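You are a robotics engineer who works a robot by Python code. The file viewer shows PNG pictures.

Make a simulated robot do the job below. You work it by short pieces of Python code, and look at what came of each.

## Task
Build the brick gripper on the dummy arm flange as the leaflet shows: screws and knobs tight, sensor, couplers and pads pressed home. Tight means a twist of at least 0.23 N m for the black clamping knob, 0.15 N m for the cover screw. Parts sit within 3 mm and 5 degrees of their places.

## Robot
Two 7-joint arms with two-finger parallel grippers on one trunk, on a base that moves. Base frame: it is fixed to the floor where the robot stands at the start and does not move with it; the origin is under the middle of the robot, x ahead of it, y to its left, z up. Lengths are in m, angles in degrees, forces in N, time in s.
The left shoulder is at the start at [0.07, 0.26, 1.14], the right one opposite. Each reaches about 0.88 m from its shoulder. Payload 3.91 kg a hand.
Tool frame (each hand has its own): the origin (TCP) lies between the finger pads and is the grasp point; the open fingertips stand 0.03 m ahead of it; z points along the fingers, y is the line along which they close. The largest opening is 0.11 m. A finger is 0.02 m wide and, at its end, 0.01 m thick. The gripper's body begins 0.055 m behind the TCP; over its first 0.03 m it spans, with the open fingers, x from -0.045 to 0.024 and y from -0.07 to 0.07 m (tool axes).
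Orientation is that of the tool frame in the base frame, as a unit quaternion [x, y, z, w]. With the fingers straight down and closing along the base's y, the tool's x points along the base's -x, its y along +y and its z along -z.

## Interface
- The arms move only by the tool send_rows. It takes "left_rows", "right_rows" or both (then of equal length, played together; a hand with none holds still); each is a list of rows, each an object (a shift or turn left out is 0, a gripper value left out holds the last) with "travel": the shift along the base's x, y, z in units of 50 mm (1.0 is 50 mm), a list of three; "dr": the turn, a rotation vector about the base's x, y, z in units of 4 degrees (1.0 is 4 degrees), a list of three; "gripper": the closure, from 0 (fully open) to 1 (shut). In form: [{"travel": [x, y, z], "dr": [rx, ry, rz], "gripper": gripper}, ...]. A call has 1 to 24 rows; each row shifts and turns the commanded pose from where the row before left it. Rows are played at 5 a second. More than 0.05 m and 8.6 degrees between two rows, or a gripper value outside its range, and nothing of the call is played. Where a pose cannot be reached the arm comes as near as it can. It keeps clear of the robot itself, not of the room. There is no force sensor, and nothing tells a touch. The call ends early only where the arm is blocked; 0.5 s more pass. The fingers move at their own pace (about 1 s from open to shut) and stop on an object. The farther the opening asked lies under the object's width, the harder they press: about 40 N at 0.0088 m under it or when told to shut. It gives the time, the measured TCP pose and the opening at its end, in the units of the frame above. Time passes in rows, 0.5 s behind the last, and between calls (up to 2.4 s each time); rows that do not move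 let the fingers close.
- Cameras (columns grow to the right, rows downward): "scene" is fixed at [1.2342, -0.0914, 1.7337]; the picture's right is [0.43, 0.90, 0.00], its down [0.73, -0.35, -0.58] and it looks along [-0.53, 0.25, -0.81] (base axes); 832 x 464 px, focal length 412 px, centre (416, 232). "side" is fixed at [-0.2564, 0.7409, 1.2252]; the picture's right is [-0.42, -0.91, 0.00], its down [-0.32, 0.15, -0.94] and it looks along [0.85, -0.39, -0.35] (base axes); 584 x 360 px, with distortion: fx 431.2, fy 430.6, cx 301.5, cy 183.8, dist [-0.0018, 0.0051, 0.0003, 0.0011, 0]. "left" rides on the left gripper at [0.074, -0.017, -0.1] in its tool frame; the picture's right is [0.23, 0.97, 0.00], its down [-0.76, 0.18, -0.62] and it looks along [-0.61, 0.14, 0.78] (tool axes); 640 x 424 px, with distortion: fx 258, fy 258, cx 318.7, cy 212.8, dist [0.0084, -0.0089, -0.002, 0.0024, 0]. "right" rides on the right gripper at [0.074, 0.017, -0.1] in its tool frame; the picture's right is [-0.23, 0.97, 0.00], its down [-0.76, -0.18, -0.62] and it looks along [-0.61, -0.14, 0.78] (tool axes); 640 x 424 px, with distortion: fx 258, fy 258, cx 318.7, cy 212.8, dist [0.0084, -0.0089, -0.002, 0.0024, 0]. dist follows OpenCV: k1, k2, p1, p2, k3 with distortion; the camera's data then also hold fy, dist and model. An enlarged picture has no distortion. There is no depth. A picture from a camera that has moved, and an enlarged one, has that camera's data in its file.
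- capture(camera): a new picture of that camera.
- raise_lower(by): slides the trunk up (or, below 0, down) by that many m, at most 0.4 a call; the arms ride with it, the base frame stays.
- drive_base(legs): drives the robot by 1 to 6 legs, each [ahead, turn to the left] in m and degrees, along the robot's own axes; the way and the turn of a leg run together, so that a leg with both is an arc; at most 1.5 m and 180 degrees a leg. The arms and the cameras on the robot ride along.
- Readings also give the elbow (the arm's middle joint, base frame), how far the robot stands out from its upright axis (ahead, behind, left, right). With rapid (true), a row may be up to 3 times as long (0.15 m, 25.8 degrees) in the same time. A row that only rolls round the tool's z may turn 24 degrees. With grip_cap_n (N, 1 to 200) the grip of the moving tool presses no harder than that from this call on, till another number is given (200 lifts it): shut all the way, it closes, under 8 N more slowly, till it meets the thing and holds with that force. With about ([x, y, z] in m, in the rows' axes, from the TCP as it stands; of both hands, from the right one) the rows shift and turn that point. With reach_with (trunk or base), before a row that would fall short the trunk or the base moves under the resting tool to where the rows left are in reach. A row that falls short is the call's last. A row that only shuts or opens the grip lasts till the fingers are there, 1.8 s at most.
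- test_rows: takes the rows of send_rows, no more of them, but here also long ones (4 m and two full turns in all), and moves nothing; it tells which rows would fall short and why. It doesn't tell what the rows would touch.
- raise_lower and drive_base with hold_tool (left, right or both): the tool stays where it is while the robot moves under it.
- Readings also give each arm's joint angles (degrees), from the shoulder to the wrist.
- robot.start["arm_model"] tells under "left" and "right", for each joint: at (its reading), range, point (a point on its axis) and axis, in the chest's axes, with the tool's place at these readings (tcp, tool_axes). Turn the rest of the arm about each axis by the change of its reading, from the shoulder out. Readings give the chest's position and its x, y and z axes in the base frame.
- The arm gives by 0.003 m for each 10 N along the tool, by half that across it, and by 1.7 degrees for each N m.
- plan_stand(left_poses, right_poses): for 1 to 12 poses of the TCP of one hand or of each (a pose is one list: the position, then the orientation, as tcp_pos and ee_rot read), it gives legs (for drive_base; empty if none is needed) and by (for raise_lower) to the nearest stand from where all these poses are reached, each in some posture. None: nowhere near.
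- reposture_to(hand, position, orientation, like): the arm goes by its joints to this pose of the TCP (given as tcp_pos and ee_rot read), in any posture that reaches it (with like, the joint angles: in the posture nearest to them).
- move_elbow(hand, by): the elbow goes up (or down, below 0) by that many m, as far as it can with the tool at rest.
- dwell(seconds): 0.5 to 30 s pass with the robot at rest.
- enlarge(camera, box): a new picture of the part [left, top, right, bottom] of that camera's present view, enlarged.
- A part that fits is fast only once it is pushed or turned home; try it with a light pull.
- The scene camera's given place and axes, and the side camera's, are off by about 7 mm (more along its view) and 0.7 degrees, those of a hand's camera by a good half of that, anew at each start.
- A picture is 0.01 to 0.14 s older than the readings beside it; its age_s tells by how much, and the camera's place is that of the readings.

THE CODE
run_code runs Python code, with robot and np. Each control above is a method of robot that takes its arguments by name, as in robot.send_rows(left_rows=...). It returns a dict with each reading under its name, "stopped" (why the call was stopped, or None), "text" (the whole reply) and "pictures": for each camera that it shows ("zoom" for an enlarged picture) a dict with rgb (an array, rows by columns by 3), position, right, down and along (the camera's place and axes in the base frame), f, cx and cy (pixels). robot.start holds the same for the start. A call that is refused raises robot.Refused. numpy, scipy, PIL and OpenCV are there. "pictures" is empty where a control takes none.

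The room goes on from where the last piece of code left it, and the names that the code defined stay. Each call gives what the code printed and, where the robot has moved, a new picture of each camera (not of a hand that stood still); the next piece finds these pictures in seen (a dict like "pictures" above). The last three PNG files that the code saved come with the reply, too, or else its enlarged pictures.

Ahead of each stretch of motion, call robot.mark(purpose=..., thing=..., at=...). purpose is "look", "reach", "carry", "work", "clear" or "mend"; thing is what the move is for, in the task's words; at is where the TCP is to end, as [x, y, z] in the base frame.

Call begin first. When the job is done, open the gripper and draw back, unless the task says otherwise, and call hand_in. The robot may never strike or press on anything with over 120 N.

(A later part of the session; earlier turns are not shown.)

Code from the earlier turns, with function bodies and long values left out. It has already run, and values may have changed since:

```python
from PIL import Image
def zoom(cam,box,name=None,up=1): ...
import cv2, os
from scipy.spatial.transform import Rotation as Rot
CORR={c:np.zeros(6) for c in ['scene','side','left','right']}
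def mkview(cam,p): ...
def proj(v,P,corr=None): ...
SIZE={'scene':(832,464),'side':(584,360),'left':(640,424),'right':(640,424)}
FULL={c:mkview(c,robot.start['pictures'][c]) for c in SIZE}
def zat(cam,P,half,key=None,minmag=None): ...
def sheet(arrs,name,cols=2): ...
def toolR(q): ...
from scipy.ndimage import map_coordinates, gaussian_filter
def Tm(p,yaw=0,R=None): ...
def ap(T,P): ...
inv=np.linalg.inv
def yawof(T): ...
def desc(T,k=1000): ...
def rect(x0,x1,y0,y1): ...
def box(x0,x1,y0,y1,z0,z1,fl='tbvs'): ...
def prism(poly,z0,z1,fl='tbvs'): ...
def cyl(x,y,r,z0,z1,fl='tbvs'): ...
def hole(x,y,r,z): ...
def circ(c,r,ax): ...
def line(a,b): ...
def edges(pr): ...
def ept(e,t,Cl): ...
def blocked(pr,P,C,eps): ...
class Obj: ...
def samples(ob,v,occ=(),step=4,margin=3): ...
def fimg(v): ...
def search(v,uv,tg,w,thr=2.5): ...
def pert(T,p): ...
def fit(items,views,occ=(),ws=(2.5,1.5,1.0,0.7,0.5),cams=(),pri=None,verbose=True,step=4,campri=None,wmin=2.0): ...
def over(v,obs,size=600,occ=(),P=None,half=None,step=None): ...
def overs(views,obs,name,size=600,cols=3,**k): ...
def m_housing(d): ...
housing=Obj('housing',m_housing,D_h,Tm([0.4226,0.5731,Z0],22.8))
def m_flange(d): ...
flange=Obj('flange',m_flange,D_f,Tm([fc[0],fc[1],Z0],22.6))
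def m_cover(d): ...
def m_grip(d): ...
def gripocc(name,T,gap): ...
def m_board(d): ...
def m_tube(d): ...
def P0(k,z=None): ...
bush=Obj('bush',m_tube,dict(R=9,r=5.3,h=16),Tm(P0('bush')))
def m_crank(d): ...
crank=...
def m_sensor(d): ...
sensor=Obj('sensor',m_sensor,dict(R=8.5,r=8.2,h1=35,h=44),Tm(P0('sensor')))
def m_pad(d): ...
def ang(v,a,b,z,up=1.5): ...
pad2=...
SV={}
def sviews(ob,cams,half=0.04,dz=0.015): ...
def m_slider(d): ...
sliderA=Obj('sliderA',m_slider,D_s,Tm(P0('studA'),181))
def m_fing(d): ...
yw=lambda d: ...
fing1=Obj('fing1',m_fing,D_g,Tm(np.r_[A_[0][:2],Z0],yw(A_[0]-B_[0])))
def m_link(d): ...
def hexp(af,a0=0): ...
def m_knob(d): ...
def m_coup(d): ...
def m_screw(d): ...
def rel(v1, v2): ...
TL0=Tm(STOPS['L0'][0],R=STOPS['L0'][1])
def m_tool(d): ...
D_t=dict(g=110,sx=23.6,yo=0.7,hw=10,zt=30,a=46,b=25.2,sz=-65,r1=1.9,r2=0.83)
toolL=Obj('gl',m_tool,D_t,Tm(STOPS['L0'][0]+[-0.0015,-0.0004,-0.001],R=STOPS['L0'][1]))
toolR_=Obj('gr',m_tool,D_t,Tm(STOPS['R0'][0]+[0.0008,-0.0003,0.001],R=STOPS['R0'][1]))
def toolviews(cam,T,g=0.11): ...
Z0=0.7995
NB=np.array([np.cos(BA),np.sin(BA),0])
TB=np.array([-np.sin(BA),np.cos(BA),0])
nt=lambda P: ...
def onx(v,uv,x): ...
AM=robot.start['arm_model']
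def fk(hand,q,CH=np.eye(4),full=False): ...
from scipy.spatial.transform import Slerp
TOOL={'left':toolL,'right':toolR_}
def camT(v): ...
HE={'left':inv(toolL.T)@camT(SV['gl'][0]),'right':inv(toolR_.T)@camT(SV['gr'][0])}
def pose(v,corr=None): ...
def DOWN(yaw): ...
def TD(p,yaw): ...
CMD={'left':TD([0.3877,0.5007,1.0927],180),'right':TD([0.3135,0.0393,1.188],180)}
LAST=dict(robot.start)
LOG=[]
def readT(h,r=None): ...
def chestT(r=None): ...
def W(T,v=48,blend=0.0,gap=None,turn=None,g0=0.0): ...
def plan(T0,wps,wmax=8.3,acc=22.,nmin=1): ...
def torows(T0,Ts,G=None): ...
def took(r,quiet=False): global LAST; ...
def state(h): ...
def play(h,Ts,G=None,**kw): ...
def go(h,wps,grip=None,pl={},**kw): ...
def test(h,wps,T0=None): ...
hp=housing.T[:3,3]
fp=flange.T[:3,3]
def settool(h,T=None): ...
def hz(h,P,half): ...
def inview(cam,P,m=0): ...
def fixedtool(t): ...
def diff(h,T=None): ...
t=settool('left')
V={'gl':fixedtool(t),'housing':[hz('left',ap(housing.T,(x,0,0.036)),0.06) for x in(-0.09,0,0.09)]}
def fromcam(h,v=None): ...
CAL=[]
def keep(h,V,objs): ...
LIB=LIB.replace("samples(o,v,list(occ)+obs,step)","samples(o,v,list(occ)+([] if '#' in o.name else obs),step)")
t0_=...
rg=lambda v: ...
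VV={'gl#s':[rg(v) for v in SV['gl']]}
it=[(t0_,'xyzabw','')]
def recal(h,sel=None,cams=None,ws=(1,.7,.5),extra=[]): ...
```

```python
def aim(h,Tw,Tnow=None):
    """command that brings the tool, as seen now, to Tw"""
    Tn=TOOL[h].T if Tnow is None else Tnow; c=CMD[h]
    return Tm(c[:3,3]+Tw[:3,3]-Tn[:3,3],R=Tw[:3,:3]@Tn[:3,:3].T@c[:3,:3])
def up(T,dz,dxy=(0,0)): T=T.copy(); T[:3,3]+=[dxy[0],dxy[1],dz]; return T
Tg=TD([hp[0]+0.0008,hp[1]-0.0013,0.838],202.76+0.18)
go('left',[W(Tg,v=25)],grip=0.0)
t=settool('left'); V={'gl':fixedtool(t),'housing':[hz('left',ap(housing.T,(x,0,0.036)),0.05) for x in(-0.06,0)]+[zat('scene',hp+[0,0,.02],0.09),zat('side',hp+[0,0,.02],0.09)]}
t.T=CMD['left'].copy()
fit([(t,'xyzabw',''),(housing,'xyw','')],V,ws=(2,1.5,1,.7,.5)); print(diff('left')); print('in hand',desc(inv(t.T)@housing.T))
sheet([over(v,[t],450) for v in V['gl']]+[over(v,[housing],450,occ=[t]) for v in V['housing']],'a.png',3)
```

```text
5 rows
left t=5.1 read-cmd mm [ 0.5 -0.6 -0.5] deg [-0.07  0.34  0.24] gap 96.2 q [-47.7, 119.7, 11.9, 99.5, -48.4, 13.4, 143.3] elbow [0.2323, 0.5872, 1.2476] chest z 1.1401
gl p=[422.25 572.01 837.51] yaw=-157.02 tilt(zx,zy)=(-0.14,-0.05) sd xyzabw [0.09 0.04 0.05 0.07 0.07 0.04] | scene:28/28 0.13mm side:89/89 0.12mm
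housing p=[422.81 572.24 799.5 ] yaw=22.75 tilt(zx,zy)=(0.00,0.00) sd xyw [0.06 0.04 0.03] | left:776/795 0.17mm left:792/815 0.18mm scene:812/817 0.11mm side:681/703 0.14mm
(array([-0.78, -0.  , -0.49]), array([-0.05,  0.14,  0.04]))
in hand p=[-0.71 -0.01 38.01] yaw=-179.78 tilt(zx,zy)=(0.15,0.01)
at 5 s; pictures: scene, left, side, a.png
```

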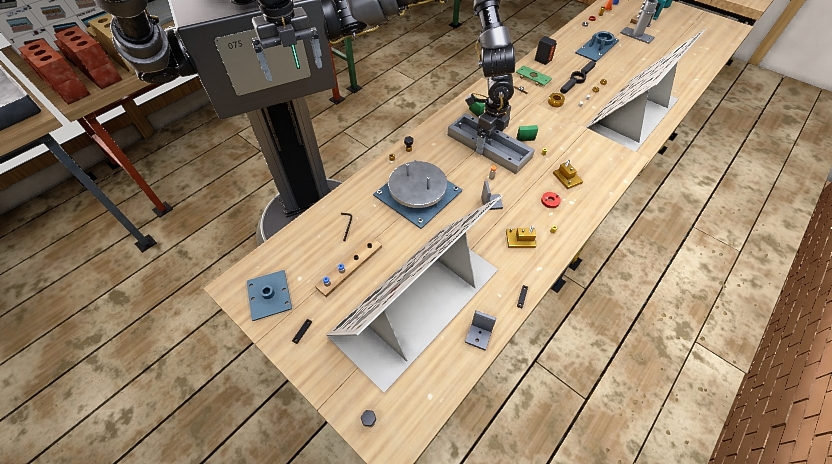

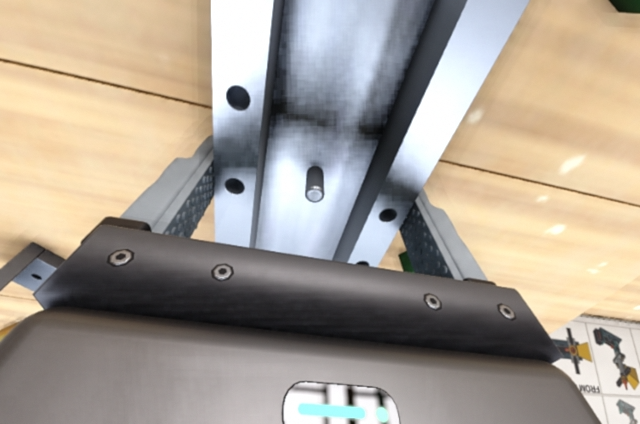

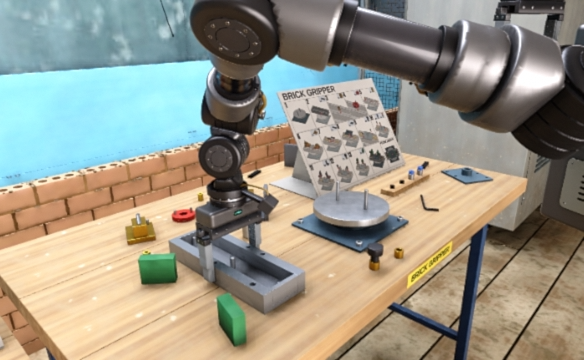

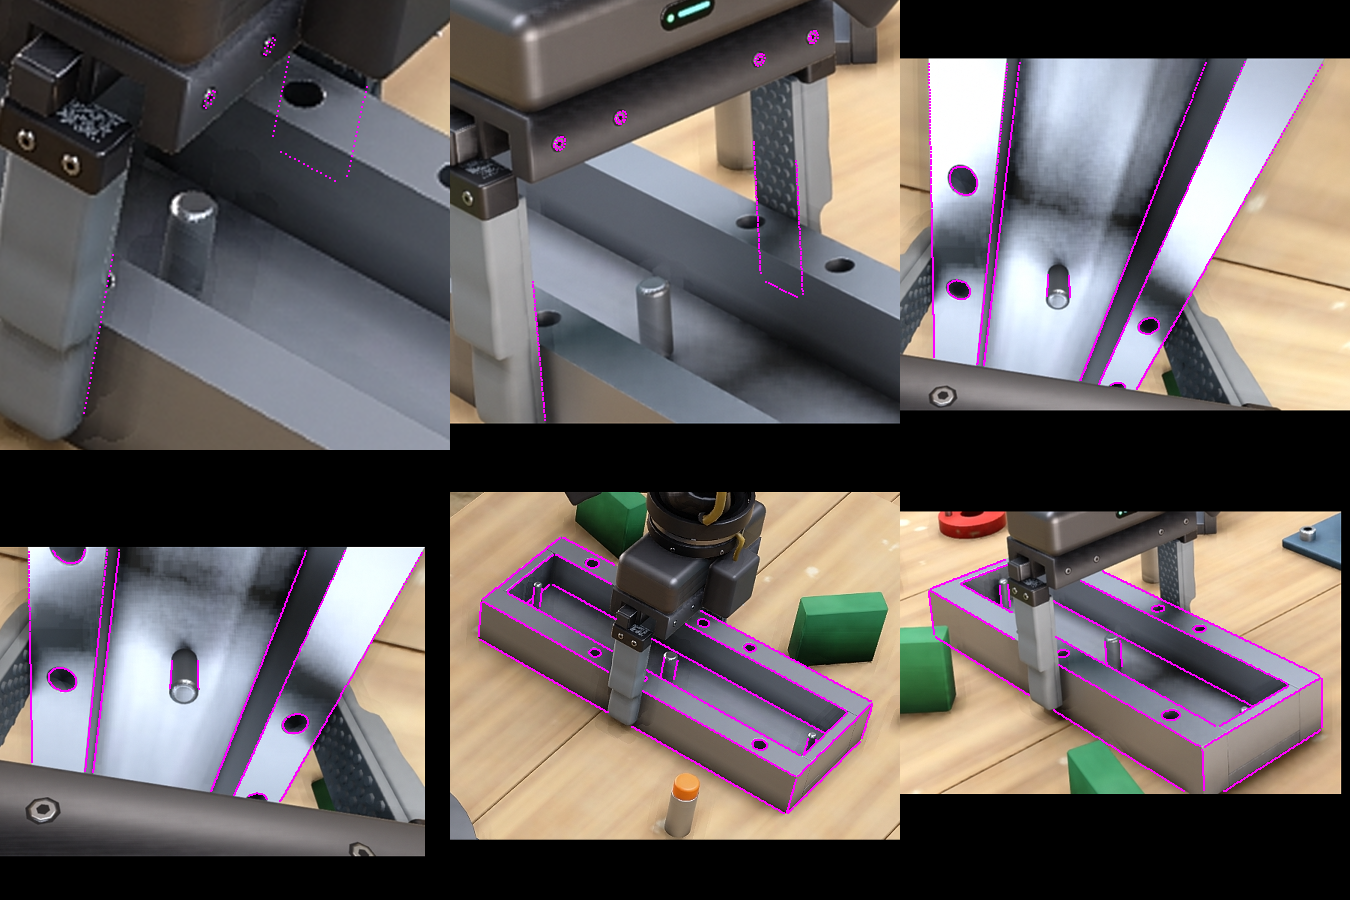

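```python
IH=inv(t.T)@housing.T
robot.mark(purpose='carry',thing='housing',at=[float(fp[0]),float(fp[1]),0.888])
Th=Tm([fp[0],fp[1],0.9055],112.71-180)
Tt=Th@inv(IH); Tt=TD(Tt[:3,3]+[0.0008,0,0.0005],112.71); print(desc(Tt))
go('left',[W(up(CMD['left'],0.125),blend=0.045,v=35),W(up(Tt,0.02),blend=0.018,v=35),W(Tt,v=12)],pl=dict(wmax=7,acc=14))
t=settool('left'); t.T=up(CMD['left'],-0.003); housing.T=t.T@IH
V={'gl':fixedtool(t),'housing':[hz('left',ap(housing.T,(x,0,0.036)),0.05) for x in(-0.06,0)]+[zat('scene',housing.T[:3,3],0.1),zat('side',housing.T[:3,3],0.08)]}
V['flange']=[hz('left',fp+[0,0,0.05],0.1)]+V['housing'][2:]
fit([(housing,'xyzabw','')],{'housing':V['housing'][2:]},[t],ws=(4,3,2,1,.7)); t.T=housing.T@inv(IH)
fit([(t,'xyzabw',''),(housing,'xyzabw','')],V,ws=(1.5,1,.7,.5)); print(diff('left')); print('in hand',desc(inv(t.T)@housing.T)); print('rel flange',desc(inv(flange.T)@housing.T))
sheet([over(v,[t],500) for v in V['gl']]+[over(v,[housing,flange],500,occ=[t]) for v in V['housing'][1:]+V['flange'][:1]],'a.png',3)
```

```text
p=[503.76 274.4  944.01] yaw=112.71 tilt(zx,zy)=(0.00,0.00)
21 rows
left t=10.6 read-cmd mm [ 0.3 -0.7 -0.1] deg [-0.16 -0.03  0.29] gap 96.2 q [-58.4, 146.7, 52.7, 110.8, -63.4, 17.9, 96.1] elbow [0.3595, 0.4449, 1.2982] chest z 1.1409
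housing p=[502.9  273.46 905.51] yaw=-67.23 tilt(zx,zy)=(0.10,0.42) sd xyzabw [0.05 0.05 0.03 0.02 0.05 0.02] | scene:788/794 0.11mm side:722/775 0.09mm
gl p=[502.61 274.46 943.38] yaw=112.88 tilt(zx,zy)=(-0.11,-0.27) sd xyzabw [0.05 0.07 0.05 0.06 0.08 0.03] | scene:40/42 0.19mm side:94/96 0.18mm
housing p=[502.92 273.45 905.52] yaw=-67.22 tilt(zx,zy)=(0.09,0.41) sd xyzabw [0.05 0.05 0.03 0.02 0.05 0.02] | left:725/796 0.15mm left:754/808 0.17mm scene:801/807 0.12mm side:725/778 0.08mm
(array([-1.15,  0.06, -0.63]), array([-0.27,  0.11,  0.17]))
in hand p=[-0.92  0.02 37.87] yaw=-179.89 tilt(zx,zy)=(0.14,0.03)
rel flange p=[ -0.4   -0.26 106.02] yaw=-89.94 tilt(zx,zy)=(0.24,0.34)
at 11 s; pictures: scene, left, side, a.png
```

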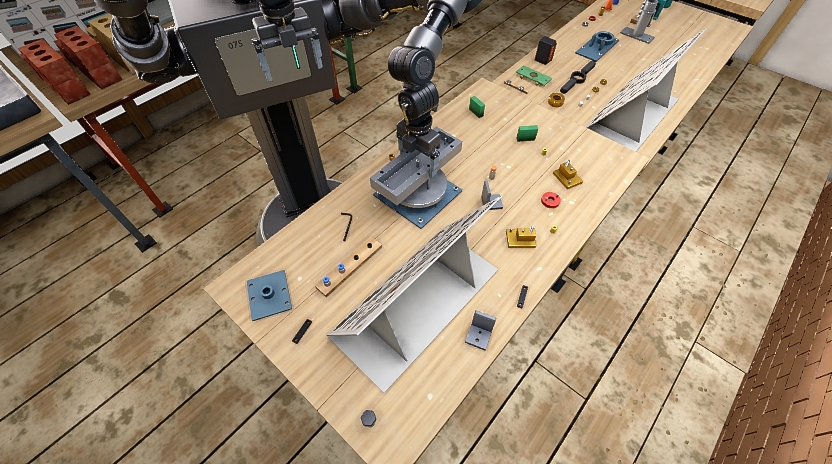

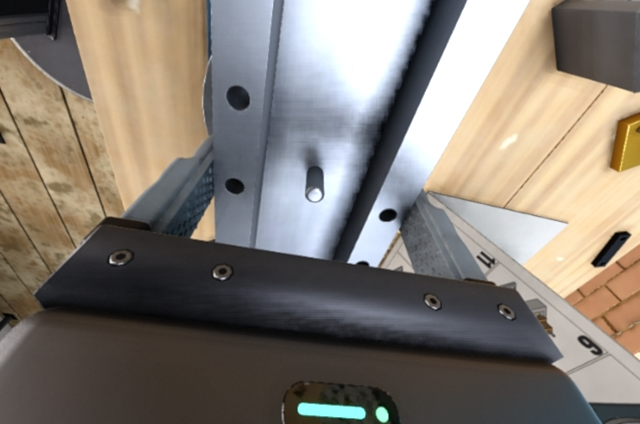

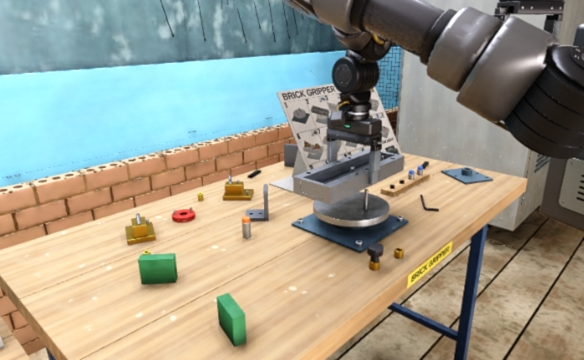

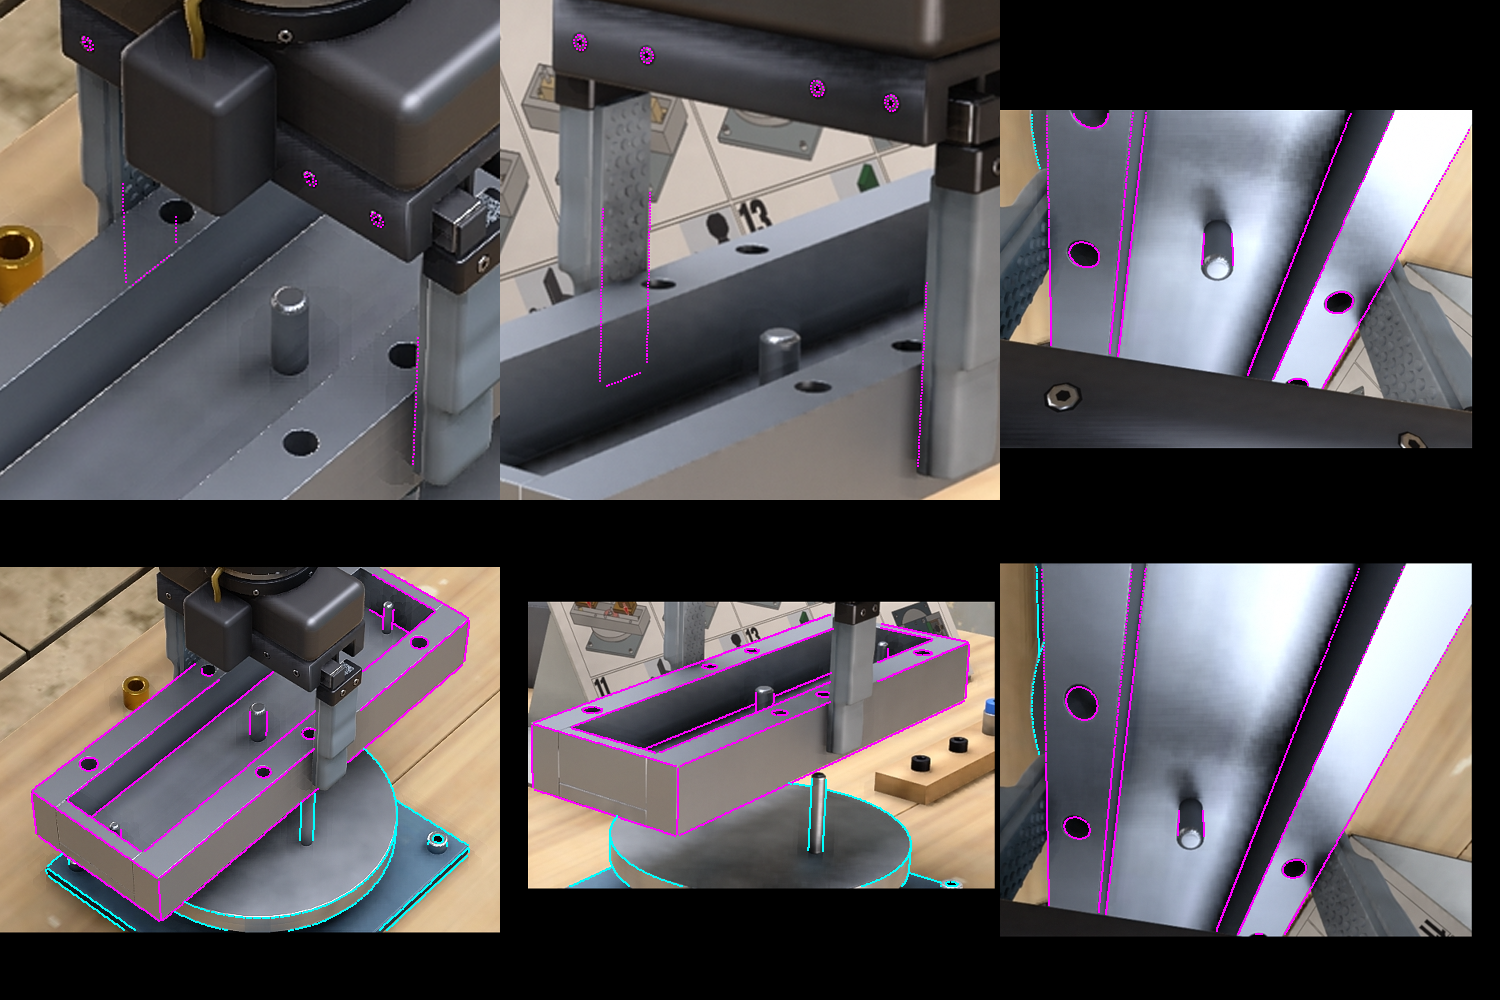

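```python
IH=inv(t.T)@housing.T
Hplace=Tm([fp[0],fp[1],Z0+0.05],22.71-90)
Tc=aim('left',up(Hplace,0.05)@inv(IH))
go('left',[W(Tc,v=5),W(up(Tc,-0.010),v=4)])
def chk_h():
    t=settool('left'); t.T=up(CMD['left'],-0.0006,(-0.001,0)); housing.T=t.T@IH
    V={'gl':fixedtool(t),'housing':[hz('left',ap(housing.T,(0,0,0.036)),0.05)]+[zat('scene',housing.T[:3,3],0.1),zat('side',housing.T[:3,3],0.08)]}
    fit([(housing,'xyzabw','')],{'housing':V['housing'][1:]},[t],ws=(4,3,2,1,.7),verbose=False); t.T=housing.T@inv(IH)
    fit([(t,'xyzabw',''),(housing,'xyzabw','')],V,ws=(1.5,1,.7,.5)); print(diff('left')); print('in hand',desc(inv(t.T)@housing.T)); print('rel flange',desc(inv(flange.T)@housing.T))
    sheet([over(v,[housing,flange],600,occ=[t]) for v in V['housing']],'a.png',3)
chk_h()
```

```text
4 rows
left t=11.9 read-cmd mm [-0.7 -0.3 -0.5] deg [-0.09  0.15 -0.06] gap 96.2 q [-61.1, 146.4, 53.7, 110.7, -64.1, 15.5, 95.6] elbow [0.369, 0.4482, 1.284] chest z 1.1408
gl p=[502.76 274.92 927.36] yaw=112.41 tilt(zx,zy)=(0.06,0.23) sd xyzabw [0.06 0.07 0.06 0.08 0.09 0.05] | scene:41/41 0.16mm side:90/96 0.13mm
housing p=[503.15 274.23 889.54] yaw=-67.65 tilt(zx,zy)=(-0.01,-0.01) sd xyzabw [0.05 0.05 0.03 0.02 0.05 0.02] | left:768/806 0.15mm scene:798/802 0.12mm side:713/769 0.09mm
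(array([-1.21,  0.4 , -0.65]), array([-0.18,  0.03, -0.24]))
in hand p=[-0.92  0.   37.82] yaw=-179.94 tilt(zx,zy)=(0.18,0.13)
rel flange p=[ 0.12  0.37 90.04] yaw=-90.36 tilt(zx,zy)=(-0.01,-0.00)
at 12 s; pictures: scene, left, side, a.png
```

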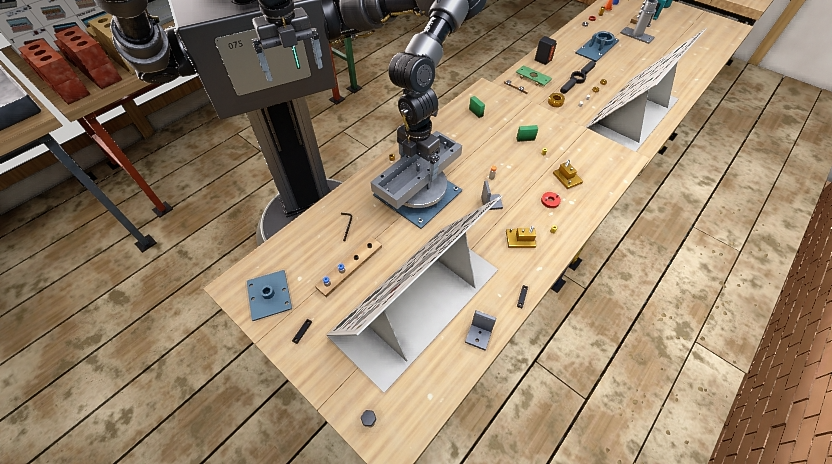

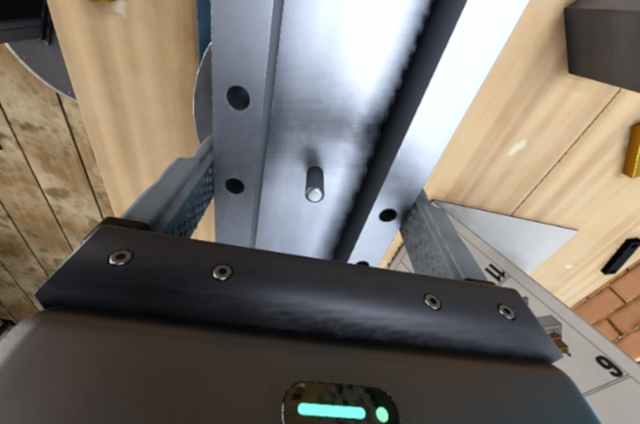

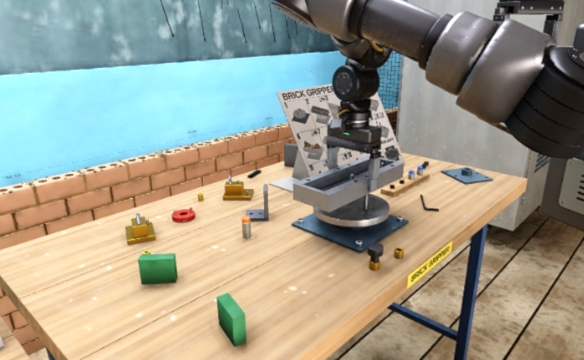

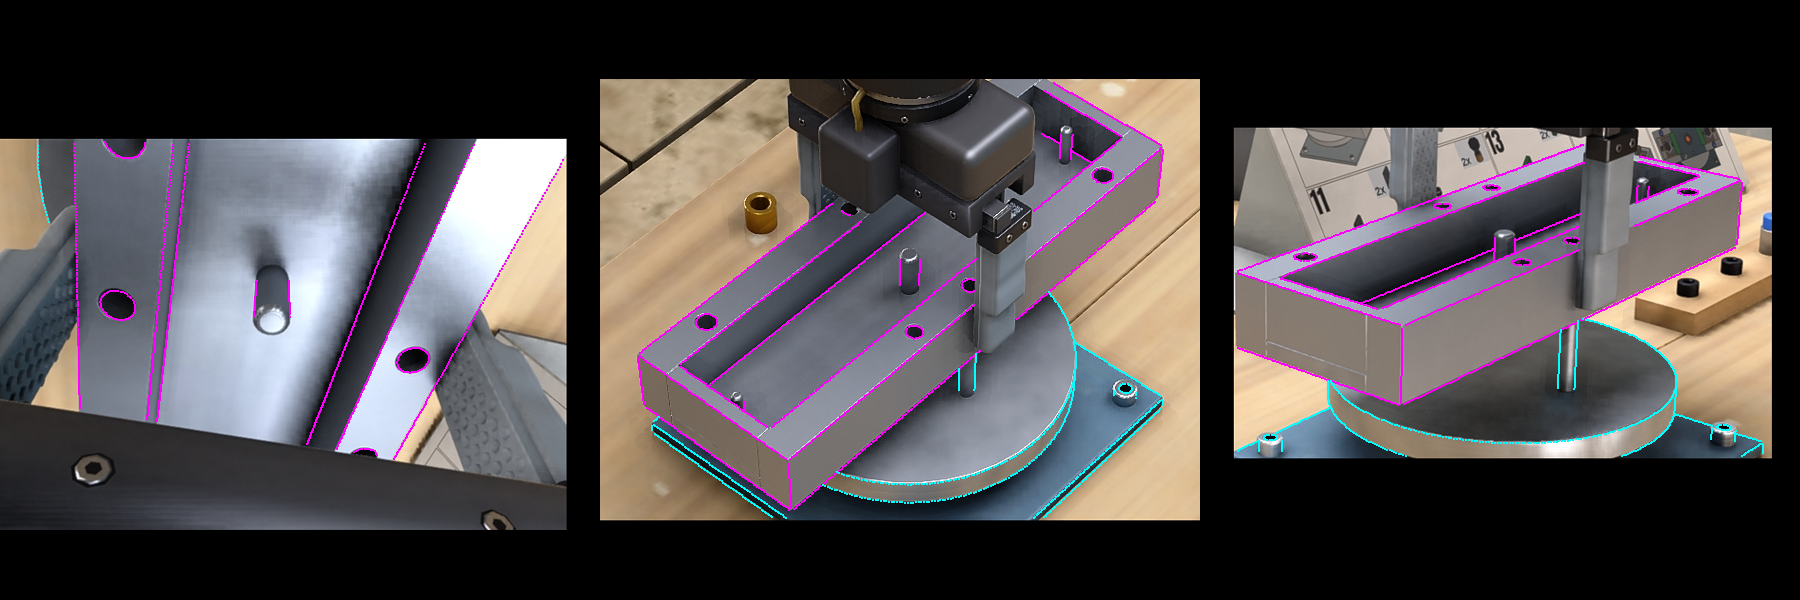

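```python
Tc=aim('left',Hplace@inv(IH),housing.T@inv(IH))
go('left',[W(up(Tc,0.03),v=8,blend=0.003),W(up(Tc,-0.0006),v=8)],pl=dict(acc=8))
chk_h()
```

```text
7 rows
left t=13.7 read-cmd mm [-0.7 -1.1  0.4] deg [-0.18  0.2  -0.  ] gap 96.2 q [-66.9, 146.4, 53.9, 109.7, -62.7, 10.5, 95.6] elbow [0.3812, 0.4472, 1.2552] chest z 1.1412
gl p=[502.46 274.2  887.54] yaw=112.93 tilt(zx,zy)=(-0.03,-0.00) sd xyzabw [0.07 0.1  0.06 0.09 0.09 0.05] | scene:38/38 0.11mm side:92/94 0.19mm
housing p=[502.73 273.64 849.8 ] yaw=-67.22 tilt(zx,zy)=(0.07,0.04) sd xyzabw [0.05 0.05 0.03 0.02 0.05 0.02] | left:741/811 0.11mm scene:771/776 0.10mm side:755/786 0.15mm
(array([-1.55,  0.06,  0.17]), array([-0.4 ,  0.11, -0.08]))
in hand p=[-0.63  0.05 37.74] yaw=-179.85 tilt(zx,zy)=(0.02,0.05)
rel flange p=[-0.5  -0.01 50.3 ] yaw=-89.93 tilt(zx,zy)=(0.08,0.01)
at 14 s; pictures: scene, left, side, a.png
```

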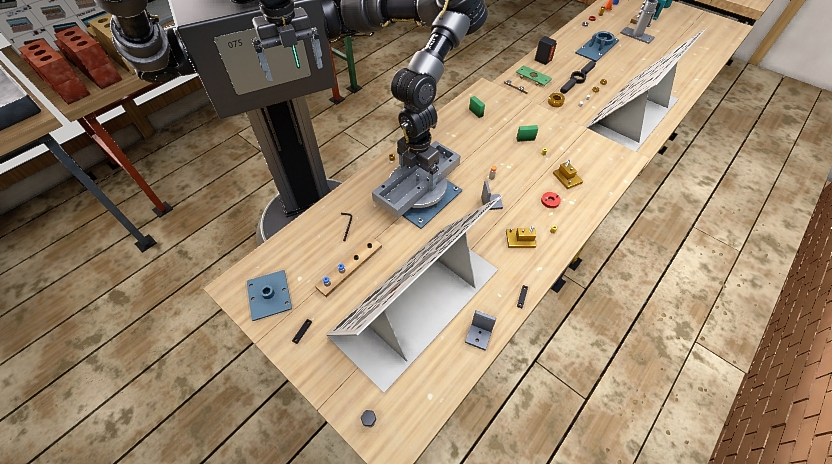

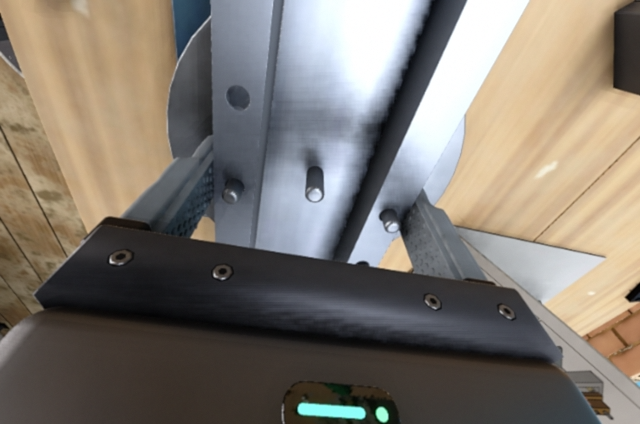

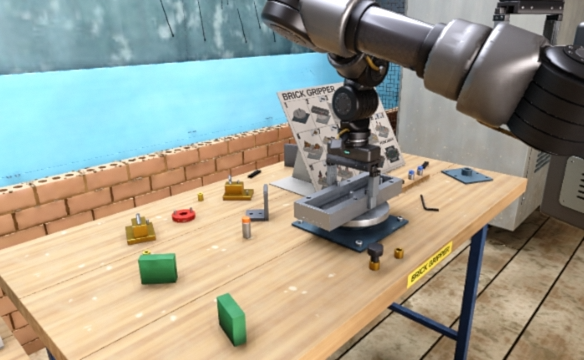

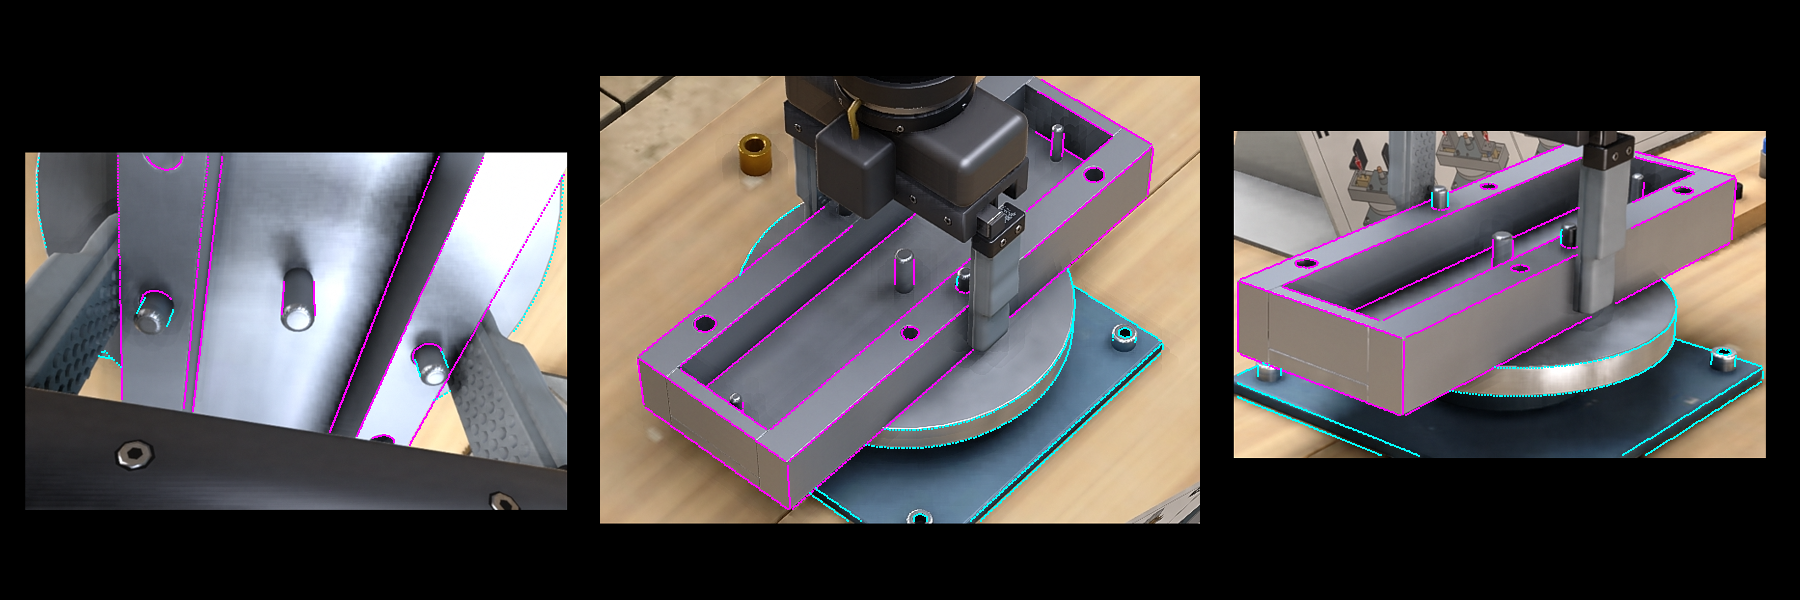

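```python
OFF={'left':np.array([-0.001,0.0002,-0.00055]),'right':np.zeros(3)}
def C_(h,p,yaw): return TD(np.array(p)-OFF[h],yaw)
TIP=0.030
bp=bush.T[:3,3]
for yaw in(112.7,150,180):
    Tb=C_('left',[bp[0],bp[1],Z0+0.003+TIP],yaw)
    wp=[W(up(CMD['left'],0.065),blend=0.025),W(up(Tb,0.12),blend=0.04,gap=0.036),W(Tb,v=30)]
    test('left',wp)
def ik(h,T,q0,CH,it=40,wn=0.0,qn=None):
    q=np.array(q0,float); rg=np.array(AM[h]['range'])
    for k in range(it):
        F,pts,ax=fk(h,q,CH,True); e=np.r_[T[:3,3]-F[:3,3],0.3*cv2.Rodrigues(T[:3,:3]@F[:3,:3].T)[0].ravel()]
        J=np.vstack([np.cross(ax,F[:3,3]-pts).T,0.3*ax.T]); free=np.ones(7)
        for _ in range(3):
            Jf=J*free; dq=Jf.T@np.linalg.solve(Jf@Jf.T+1e-5*np.eye(6),e); dq=np.degrees(dq); dq*=min(1,20/max(abs(dq).max(),1e-9))
            bad=((q>=rg[:,1]-1e-6)&(dq>0))|((q<=rg[:,0]+1e-6)&(dq<0))
            if not bad.any(): break
            free[bad]=0
        q=np.clip(q+dq,rg[:,0],rg[:,1])
        if np.linalg.norm(e)<1e-4: break
    return q,np.linalg.norm(e)
def postures(h,T,CH,n=40,seed=0):
    rs=np.random.RandomState(seed); rg=np.array(AM[h]['range']); out=[]
    for i in range(n):
        q,e=ik(h,T,rs.uniform(rg[:,0]*0.8,rg[:,1]*0.8),CH)
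        if e<3e-4: out.append((min((q-rg[:,0]).min(),(rg[:,1]-q).min()),q,fk(h,q,CH,True)[1][3]))
    return sorted(out,key=lambda a:-a[0])
for m,q,e in postures('left',C_('left',[bp[0],bp[1],0.8325],112.7),chestT(),60)[:12]: print(round(m),np.round(q),e)
```

```text
11 rows
left hand would fall short: row 6, 7 (row 6: joint 2, 4 at its end (1 is at the shoulder); short by 0.005 m and 0.0 degrees; another posture of the arm reaches the last pose; with reach_with the robot looks for a place from which the rows are in reach)
12 rows
left hand would fall short: row 7, 8 (row 7: joint 2, 4 at its end (1 is at the shoulder); short by 0.004 m and 1.0 degrees; another posture of the arm reaches the last pose; with reach_with the robot looks for a place from which the rows are in reach)
16 rows
left hand would fall short: row 10, 11, 12 (row 10: joint 2, 7 at its end (1 is at the shoulder); short by 0.009 m and 4.0 degrees; another posture of the arm reaches the last pose; with reach_with the robot looks for a place from which the rows are in reach)
2 [ 115.   28. -145.  142.  -46.  -15.  119.] [0.3904 0.4245 1.2629]
2 [ 115.   28. -145.  142.  -46.  -15.  119.] [0.3903 0.4248 1.2626]
2 [ 115.   29. -144.  142.  -47.  -15.  119.] [0.3899 0.4278 1.2596]
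2 [ 115.   29. -143.  142.  -47.  -15.  119.] [0.3898 0.4283 1.2591]
2 [ 114.   30. -141.  142.  -49.  -15.  120.] [0.3889 0.4342 1.2529]
2 [ 116.   28. -145.  142.  -45.  -15.  119.] [0.3907 0.422  1.2653]
1 [ 105.   37. -126.  143.  -63.  -13.  122.] [0.3821 0.467  1.2066]
0 [ 116.   27. -147.  142.  -43.  -15.  119.] [0.3912 0.4182 1.2688]
0 [ 116.   27. -147.  142.  -43.  -15.  119.] [0.3914 0.4171 1.2697]
at 14 s; pictures: scene, side
```

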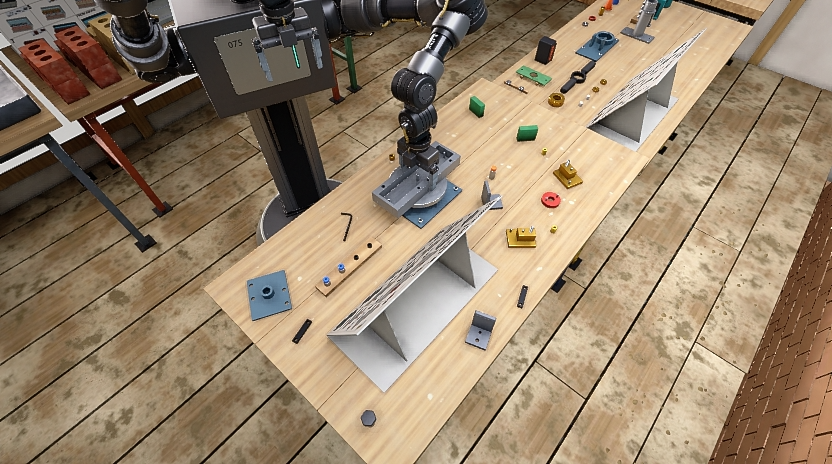

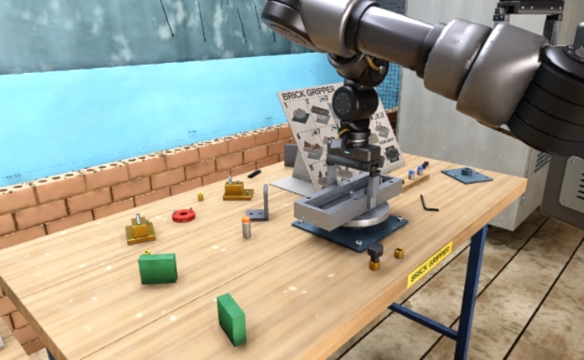

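```python
def sample_ws(h,N=3000000,seed=0):
    m=AM[h]; rs=np.random.RandomState(seed); rg=np.array(m['range']); q=rs.uniform(rg[:4,0],rg[:4,1],(N,4)); P=np.array(m['point']); A=np.array(m['axis']); A/=np.linalg.norm(A,axis=1)[:,None]
    R=Rot.identity(N); p=np.zeros((N,3)); 
    for i in range(4):
        Ri=Rot.from_rotvec(np.radians(q[:,i]-m['at'][i])[:,None]*A[i]); p=p+R.apply(P[i]-Ri.apply(P[i])); R=R*Ri
        if i==2: E=p+R.apply(P[3])
    d=R.inv().apply([0,0,-1.]); z0=np.array(m['tool_axes'][2]); a5,a6=A[4],A[5]
    # joint 5 must bring axis 6 square to the tool direction
    c=d@a6; s_=d@np.cross(a5,a6); t5=np.arctan2(-c,s_); q5=(np.degrees(t5)+m['at'][4]+90)%180-90; t5=np.radians(q5-m['at'][4])
    R5=Rot.from_rotvec(t5[:,None]*a5); d6=R5.inv().apply(d); t6=np.arctan2(d6@np.cross(a6,z0),d6@z0); q6=(np.degrees(t6)+m['at'][5]+180)%360-180
    p=p+R.apply(P[4]-R5.apply(P[4])); R=R*R5; W6=p+R.apply(P[5]); x7=(R*Rot.from_rotvec(t6[:,None]*a6)).apply(m['tool_axes'][0])
    Q=np.c_[q,q5,q6]; mg=np.minimum(Q-rg[:6,0],rg[:6,1]-Q); mg[:,3]=np.minimum(rg[3,1]-Q[:,3],Q[:,3]-10); mg=mg.min(1); ok=mg>0
    return dict(q=Q[ok],tcp=W6[ok]+[0,0,-0.19],E=E[ok],mg=mg[ok],yaw=np.degrees(np.arctan2(x7[ok,1],x7[ok,0])))
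WS={h:sample_ws(h) for h in('left','right')}
import matplotlib; matplotlib.use('Agg'); import matplotlib.pyplot as plt
fig,axs=plt.subplots(2,5,figsize=(20,9)); w=WS['left']
for i,fam in enumerate('AB'):
    for j,dz in enumerate([-0.2,-0.28,-0.36,-0.44,-0.52]):
        m=(abs(w['tcp'][:,2]-dz)<0.02)&((w['q'][:,1]>90)==(fam=='A'))&(w['E'][:,2]>dz+0.15); G=np.zeros((45,60)); ix=((w['tcp'][m,0]+0.1)/0.02).astype(int); iy=((w['tcp'][m,1]+0.4)/0.02).astype(int); k=(ix>=0)&(ix<45)&(iy>=0)&(iy<60)
        np.maximum.at(G,(ix[k],iy[k]),w['mg'][m][k]); ax=axs[i,j]; im=ax.imshow(G,origin='lower',extent=[-0.4,0.8,-0.1,0.8],vmin=0,vmax=40,cmap='turbo'); ax.invert_xaxis(); ax.set_title('%s tcp-chest dz %.2f'%(fam,dz)); ax.grid(alpha=.3)
plt.tight_layout(); plt.savefig('a.png',dpi=90); plt.close()
```

```text
Traceback (most recent call last):
  File "code29", line 16, in <module>
    import matplotlib; matplotlib.use('Agg'); import matplotlib.pyplot as plt
    ^^^^^^^^^^^^^^^^^
ModuleNotFoundError: No module named 'matplotlib'
at 14 s; pictures: none, as the robot has not moved
```

```python
arr=[]; w=WS['left']
for i,fam in enumerate('AB'):
    for j,dz in enumerate([-0.2,-0.28,-0.36,-0.44,-0.52]):
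        m=(abs(w['tcp'][:,2]-dz)<0.02)&((w['q'][:,1]>90)==(fam=='A'))&(w['E'][:,2]>dz+0.15); G=np.zeros((45,60)); ix=((w['tcp'][m,0]+0.1)/0.02).astype(int); iy=((w['tcp'][m,1]+0.4)/0.02).astype(int); k=(ix>=0)&(ix<45)&(iy>=0)&(iy<60)
        np.maximum.at(G,(ix[k],iy[k]),w['mg'][m][k]); a=cv2.applyColorMap(np.clip(G[::-1,::-1]/40*255,0,255).astype(np.uint8),cv2.COLORMAP_TURBO)[...,::-1]; a=cv2.resize(a,None,fx=6,fy=6,interpolation=cv2.INTER_NEAREST)
        for g in np.arange(-0.4,0.81,0.2):
            u=int((0.8-g)*300); cv2.line(a,(u,0),(u,270),(200,200,200),1); cv2.line(a,(0,u),(360,u),(200,200,200),1); cv2.putText(a,'%.1f'%g,(u+2,266),0,0.35,(255,255,255)); cv2.putText(a,'%.1f'%g,(2,u-2),0,0.35,(255,255,255))
        cv2.putText(a,'%s %.2f'%(fam,dz),(270,14),0,0.5,(255,255,255)); arr.append(a)
sheet(arr,'a.png',5)
```

```text
at 14 s; pictures: a.png
```

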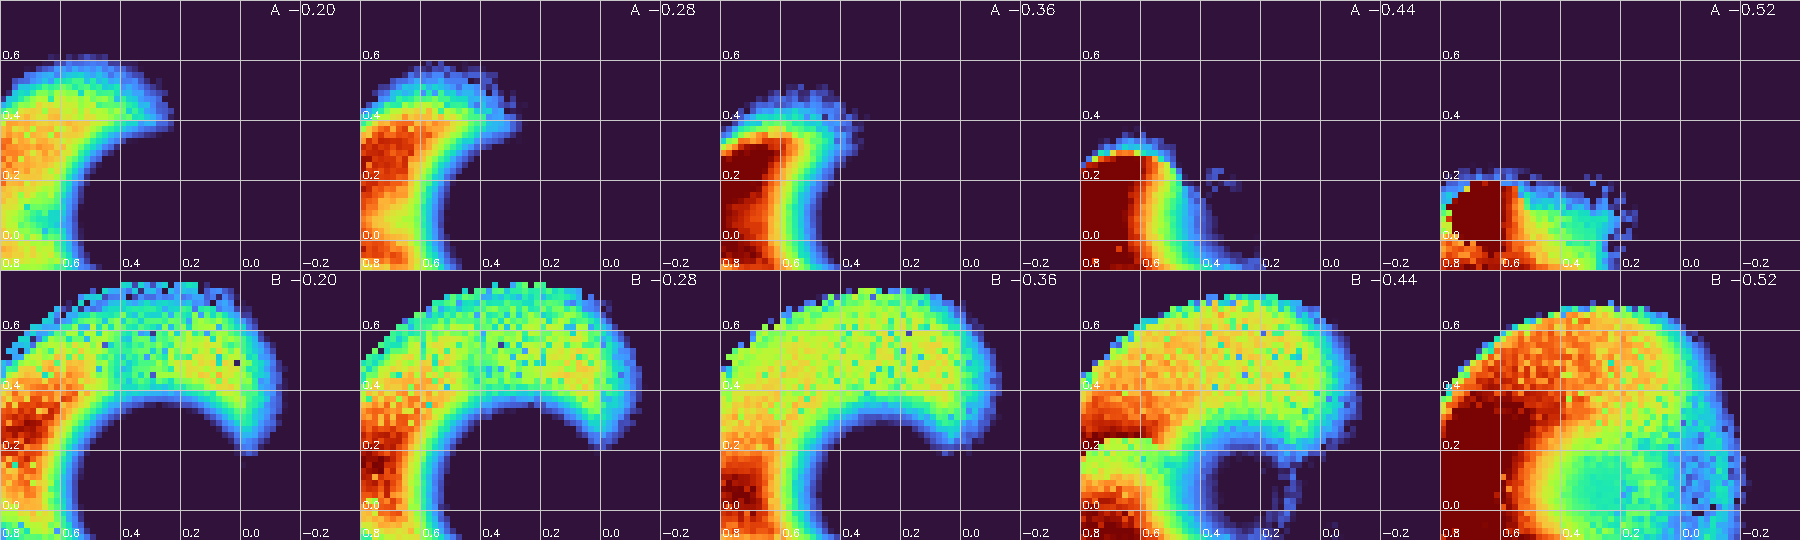

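```python
from scipy.ndimage import maximum_filter, uniform_filter
GRID=np.zeros((50,70,36)); ORG=np.array([-0.1,-0.4,-0.72])
for sd in range(5):
    w=sample_ws('left',3000000,sd+1); m=(w['q'][:,1]<80)&(w['E'][:,2]>w['tcp'][:,2]+0.2)&(w['E'][:,1]>0.0)
    def cd(P): return np.linalg.norm(np.maximum(np.abs(P-[-0.04,0,-0.05])-[0.16,0.175,0.13],0),axis=1)
    W6=w['tcp']+[0,0,0.19]; m&=(cd(W6)>0.075)&(cd(w['tcp']+[0,0,0.1])>0.11)&(cd((W6+w['E'])/2)>0.08)&(cd(w['E'])>0.09)
    ii=np.floor((w['tcp'][m]-ORG)/0.02).astype(int); k=((ii>=0)&(ii<GRID.shape)).all(1); np.maximum.at(GRID,tuple(ii[k].T),w['mg'][m][k])
GS=uniform_filter(GRID,3)
def NT(n,t,z=0): return NB*n+TB*t+[0,0,z]
def margin(h,pts,n,t,hd,cz):
    Ti=inv(Tm(NT(n,t,cz),22.71+hd)); P=ap(Ti,np.array([NT(*p) for p in pts]))
    if h=='right': P[:,1]*=-1
    return map_coordinates(GS,((P-ORG)/0.02-0.5).T,order=1)
asm=lambda ts,z:[(0.57,0.058+t_,zz) for t_ in ts for zz in z]
PH1=asm([-0.12,0,0.12],[0.895,0.95])+[(n,t_,z) for n,t_ in[(.884,.292),(.764,.451),(.945,.201),(.857,.40),(.90,.125)] for z in(0.835,0.95)]
res=[]
for n in np.arange(0.1,0.281,0.02):
    for t_ in np.arange(-0.1,0.221,0.02):
        for hd in range(-50,31,5):
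            for cz in np.arange(1.15,1.431,0.04): res.append((margin('left',PH1,n,t_,hd,cz).min(),n,t_,hd,cz))
res.sort(reverse=True); print(np.array(res[:8]))
for tt in(-0.08,0.0,0.06,0.12): print([np.round(r,2) for r in res if abs(r[2]-tt)<1e-6][:2])
for cz in(1.25,1.3,1.35,1.4): print(cz,margin('left',[(.413,.113,.833),(.413,.113,.95),(.57,.058,.95),(.57,.058,.89)],0,0,-22.71,cz))
CH=Tm([0,0,1.33]); qa,_=ik('left',up(CMD['left'],0.19),LAST['left_joint angles'],CH); print(qa)
for tgt in([bp[0],bp[1],1.03],[0.42,0.35,1.05]):
  for m,q,e in [p for p in postures('left',TD(tgt,112.7),CH,60) if p[1][1]<90][:12:3]:
    tr=np.array([fk('left',qa+(q-qa)*u,CH)[:3,3] for u in np.linspace(0,1,21)]); print(round(m),np.round(q),e,'mid',tr[10],'zmin',tr[:,2].min().round(3),'dev',np.linalg.norm(tr-np.linspace(tr[0],tr[-1],21),axis=1).max().round(3))
```

```text
[[ 19.584    0.2      0.22   -40.       1.43  ]
 [ 19.5314   0.2      0.2    -40.       1.43  ]
 [ 19.3583   0.18     0.22   -45.       1.43  ]
 [ 19.3486   0.22     0.22   -40.       1.43  ]
 [ 18.9633   0.18     0.2    -45.       1.43  ]
 [ 18.8799   0.2      0.22   -45.       1.43  ]
 [ 18.6536   0.22     0.18   -35.       1.43  ]
 [ 18.4752   0.2      0.16   -35.       1.43  ]]
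[array([ 15.07,   0.22,  -0.08, -25.  ,   1.43]), array([ 14.52,   0.2 ,  -0.08, -30.  ,   1.43])]
[array([ 14.97,   0.18,   0.  , -35.  ,   1.43]), array([ 14.9 ,   0.16,   0.  , -45.  ,   1.43])]
[array([ 16.4 ,   0.24,   0.06, -20.  ,   1.43]), array([ 16.05,   0.22,   0.06, -25.  ,   1.43])]
[array([ 16.9 ,   0.22,   0.12, -30.  ,   1.43]), array([ 16.37,   0.2 ,   0.12, -35.  ,   1.43])]
1.25 [15.9195  3.5057 20.6112 22.5178]
1.3 [22.3972  7.753  22.2006 24.4582]
1.35 [27.5731 13.6952 24.0237 26.4463]
1.4 [31.8501 20.3443 26.0511 28.8707]
[-66.     146.8295  52.4055 109.5699 -61.5279  10.9589  95.5392]
1 [ 117.   28. -145.  143.  -45.  -14.  120.] [0.3863 0.4225 1.4627] mid [0.3412 0.4172 0.9914] zmin 0.978 dev 0.293
1 [ 116.   30. -143.  143.  -47.  -14.  120.] [0.3854 0.4301 1.4552] mid [0.3386 0.4249 0.9944] zmin 0.979 dev 0.295
0 [ 118.   27. -147.  143.  -43.  -14.  119.] [0.3868 0.4183 1.4666] mid [0.3425 0.4129 0.9899] zmin 0.977 dev 0.292
15 [ 115.   49. -132.  125.  -63.    1.   93.] [0.3175 0.5323 1.4232] mid [0.3338 0.5399 1.0428] zmin 0.991 dev 0.319
7 [116. -16. 134. 126.  47.   2. 103.] [0.4111 0.1747 1.4733] mid [-0.0785  0.6022  1.6658] zmin 0.984 dev 0.86
5 [114. -18. 130. 125.  52.   2. 103.] [0.4133 0.1645 1.461 ] mid [-0.0649  0.6084  1.6664] zmin 0.987 dev 0.854
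2 [110. -21. 123. 125.  59.   1. 104.] [0.4167 0.1483 1.437 ] mid [-0.0384  0.6186  1.6674] zmin 0.992 dev 0.842
at 14 s; pictures: none, as the robot has not moved
```

```python
robot.mark(purpose='clear',thing='housing',at=[0.503,0.274,1.157])
play('left',[CMD['left']],[0.11])
def lift(by,**k):
    z0=LAST['chest position'][2]; r=robot.raise_lower(by=by,**k); took(r); dz=r['chest position'][2]-z0; print('trunk',dz)
    for h in CMD:
        if k.get('hold_tool') not in(h,'both'): CMD[h]=up(CMD[h],by)
        state(h)
lift(0.27)
housing.T=Hplace.copy()
V={'housing':[zat('scene',housing.T[:3,3]+[0,0,.02],0.11),zat('side',housing.T[:3,3]+[0,0,.02],0.08)]}
fit([(housing,'xyzabw','')],V,ws=(1.5,1,.7,.5)); print('rel flange',desc(inv(flange.T)@housing.T))
CH=chestT(); qa=np.array(LAST['left_joint angles'])
for tgt in([bp[0],bp[1],0.99],):
  for m,q,e in [p for p in postures('left',TD(tgt,112.7),CH,80) if p[1][1]<90][:16:2]:
    tr=np.array([fk('left',qa+(q-qa)*u,CH)[:3,3] for u in np.linspace(0,1,21)]); print(round(m),np.round(q),e,'mid',tr[10],'zmin',tr[:,2].min().round(3),'dev',np.linalg.norm(tr-np.linspace(tr[0],tr[-1],21),axis=1).max().round(3))
sheet([over(v,[housing,flange],700) for v in V['housing']],'a.png',2)
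```

```text
left t=15.1 read-cmd mm [-0.9 -0.4 -0.1] deg [-0.24  0.11 -0.  ] gap 110.1 q [-67.0, 146.4, 53.7, 109.4, -62.5, 10.6, 95.2] elbow [0.3817, 0.449, 1.251] chest z 1.1425
trunk 0.2667999999999999
left t=18.8 read-cmd mm [-0.3  0.5 -1.8] deg [-0.18  0.2  -0.  ] gap 110.1 q [-66.3, 146.7, 52.7, 109.4, -61.7, 11.0, 95.4] elbow [0.3815, 0.4467, 1.5247] chest z 1.4093
right t=18.8 read-cmd mm [ 0.1 -0.9 -0.1] deg [-0.   -0.11 -0.11] gap 109.9 q [141.6, -1.8, -83.6, 104.1, -76.5, 50.4, -154.6] elbow [0.304, -0.2168, 1.7079] chest z 1.4093
housing p=[502.7  273.64 849.75] yaw=-67.20 tilt(zx,zy)=(0.07,0.05) sd xyzabw [0.05 0.05 0.03 0.02 0.04 0.02] | scene:1001/1006 0.11mm side:829/876 0.10mm
rel flange p=[-0.52  0.01 50.25] yaw=-89.91 tilt(zx,zy)=(0.08,0.02)
14 [  81.   39. -120.  130.  -66.  -27.  109.] [0.3746 0.4784 1.348 ] mid [0.291  0.5365 1.0498] zmin 0.968 dev 0.344
14 [  84.   38. -124.  130.  -62.  -27.  109.] [0.3817 0.4715 1.3611] mid [0.2932 0.5274 1.0431] zmin 0.967 dev 0.342
10 [  75.   41. -109.  130.  -74.  -27.  109.] [0.3597 0.4889 1.3203] mid [0.2871 0.552  1.0626] zmin 0.971 dev 0.347
8 [  73.   42. -106.  129.  -76.  -27.  109.] [0.3554 0.4911 1.3123] mid [0.2861 0.5558 1.066 ] zmin 0.972 dev 0.348
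5 [  71.   42. -103.  129.  -79.  -27.  109.] [0.3503 0.4931 1.3028] mid [0.285  0.5598 1.0697] zmin 0.972 dev 0.349
4 [  69.   43. -100.  129.  -80.  -27.  109.] [0.3473 0.4941 1.2972] mid [0.2844 0.562  1.0718] zmin 0.973 dev 0.35
1 [ 67.  43. -97. 129. -83. -28. 109.] [0.3432 0.4951 1.2895] mid [0.2836 0.5647 1.0745] zmin 0.973 dev 0.351
1 [ 67.  43. -97. 129. -83. -28. 109.] [0.342  0.4953 1.2872] mid [0.2833 0.5655 1.0753] zmin 0.973 dev 0.352
at 19 s; pictures: scene, right, left, side, a.png
```

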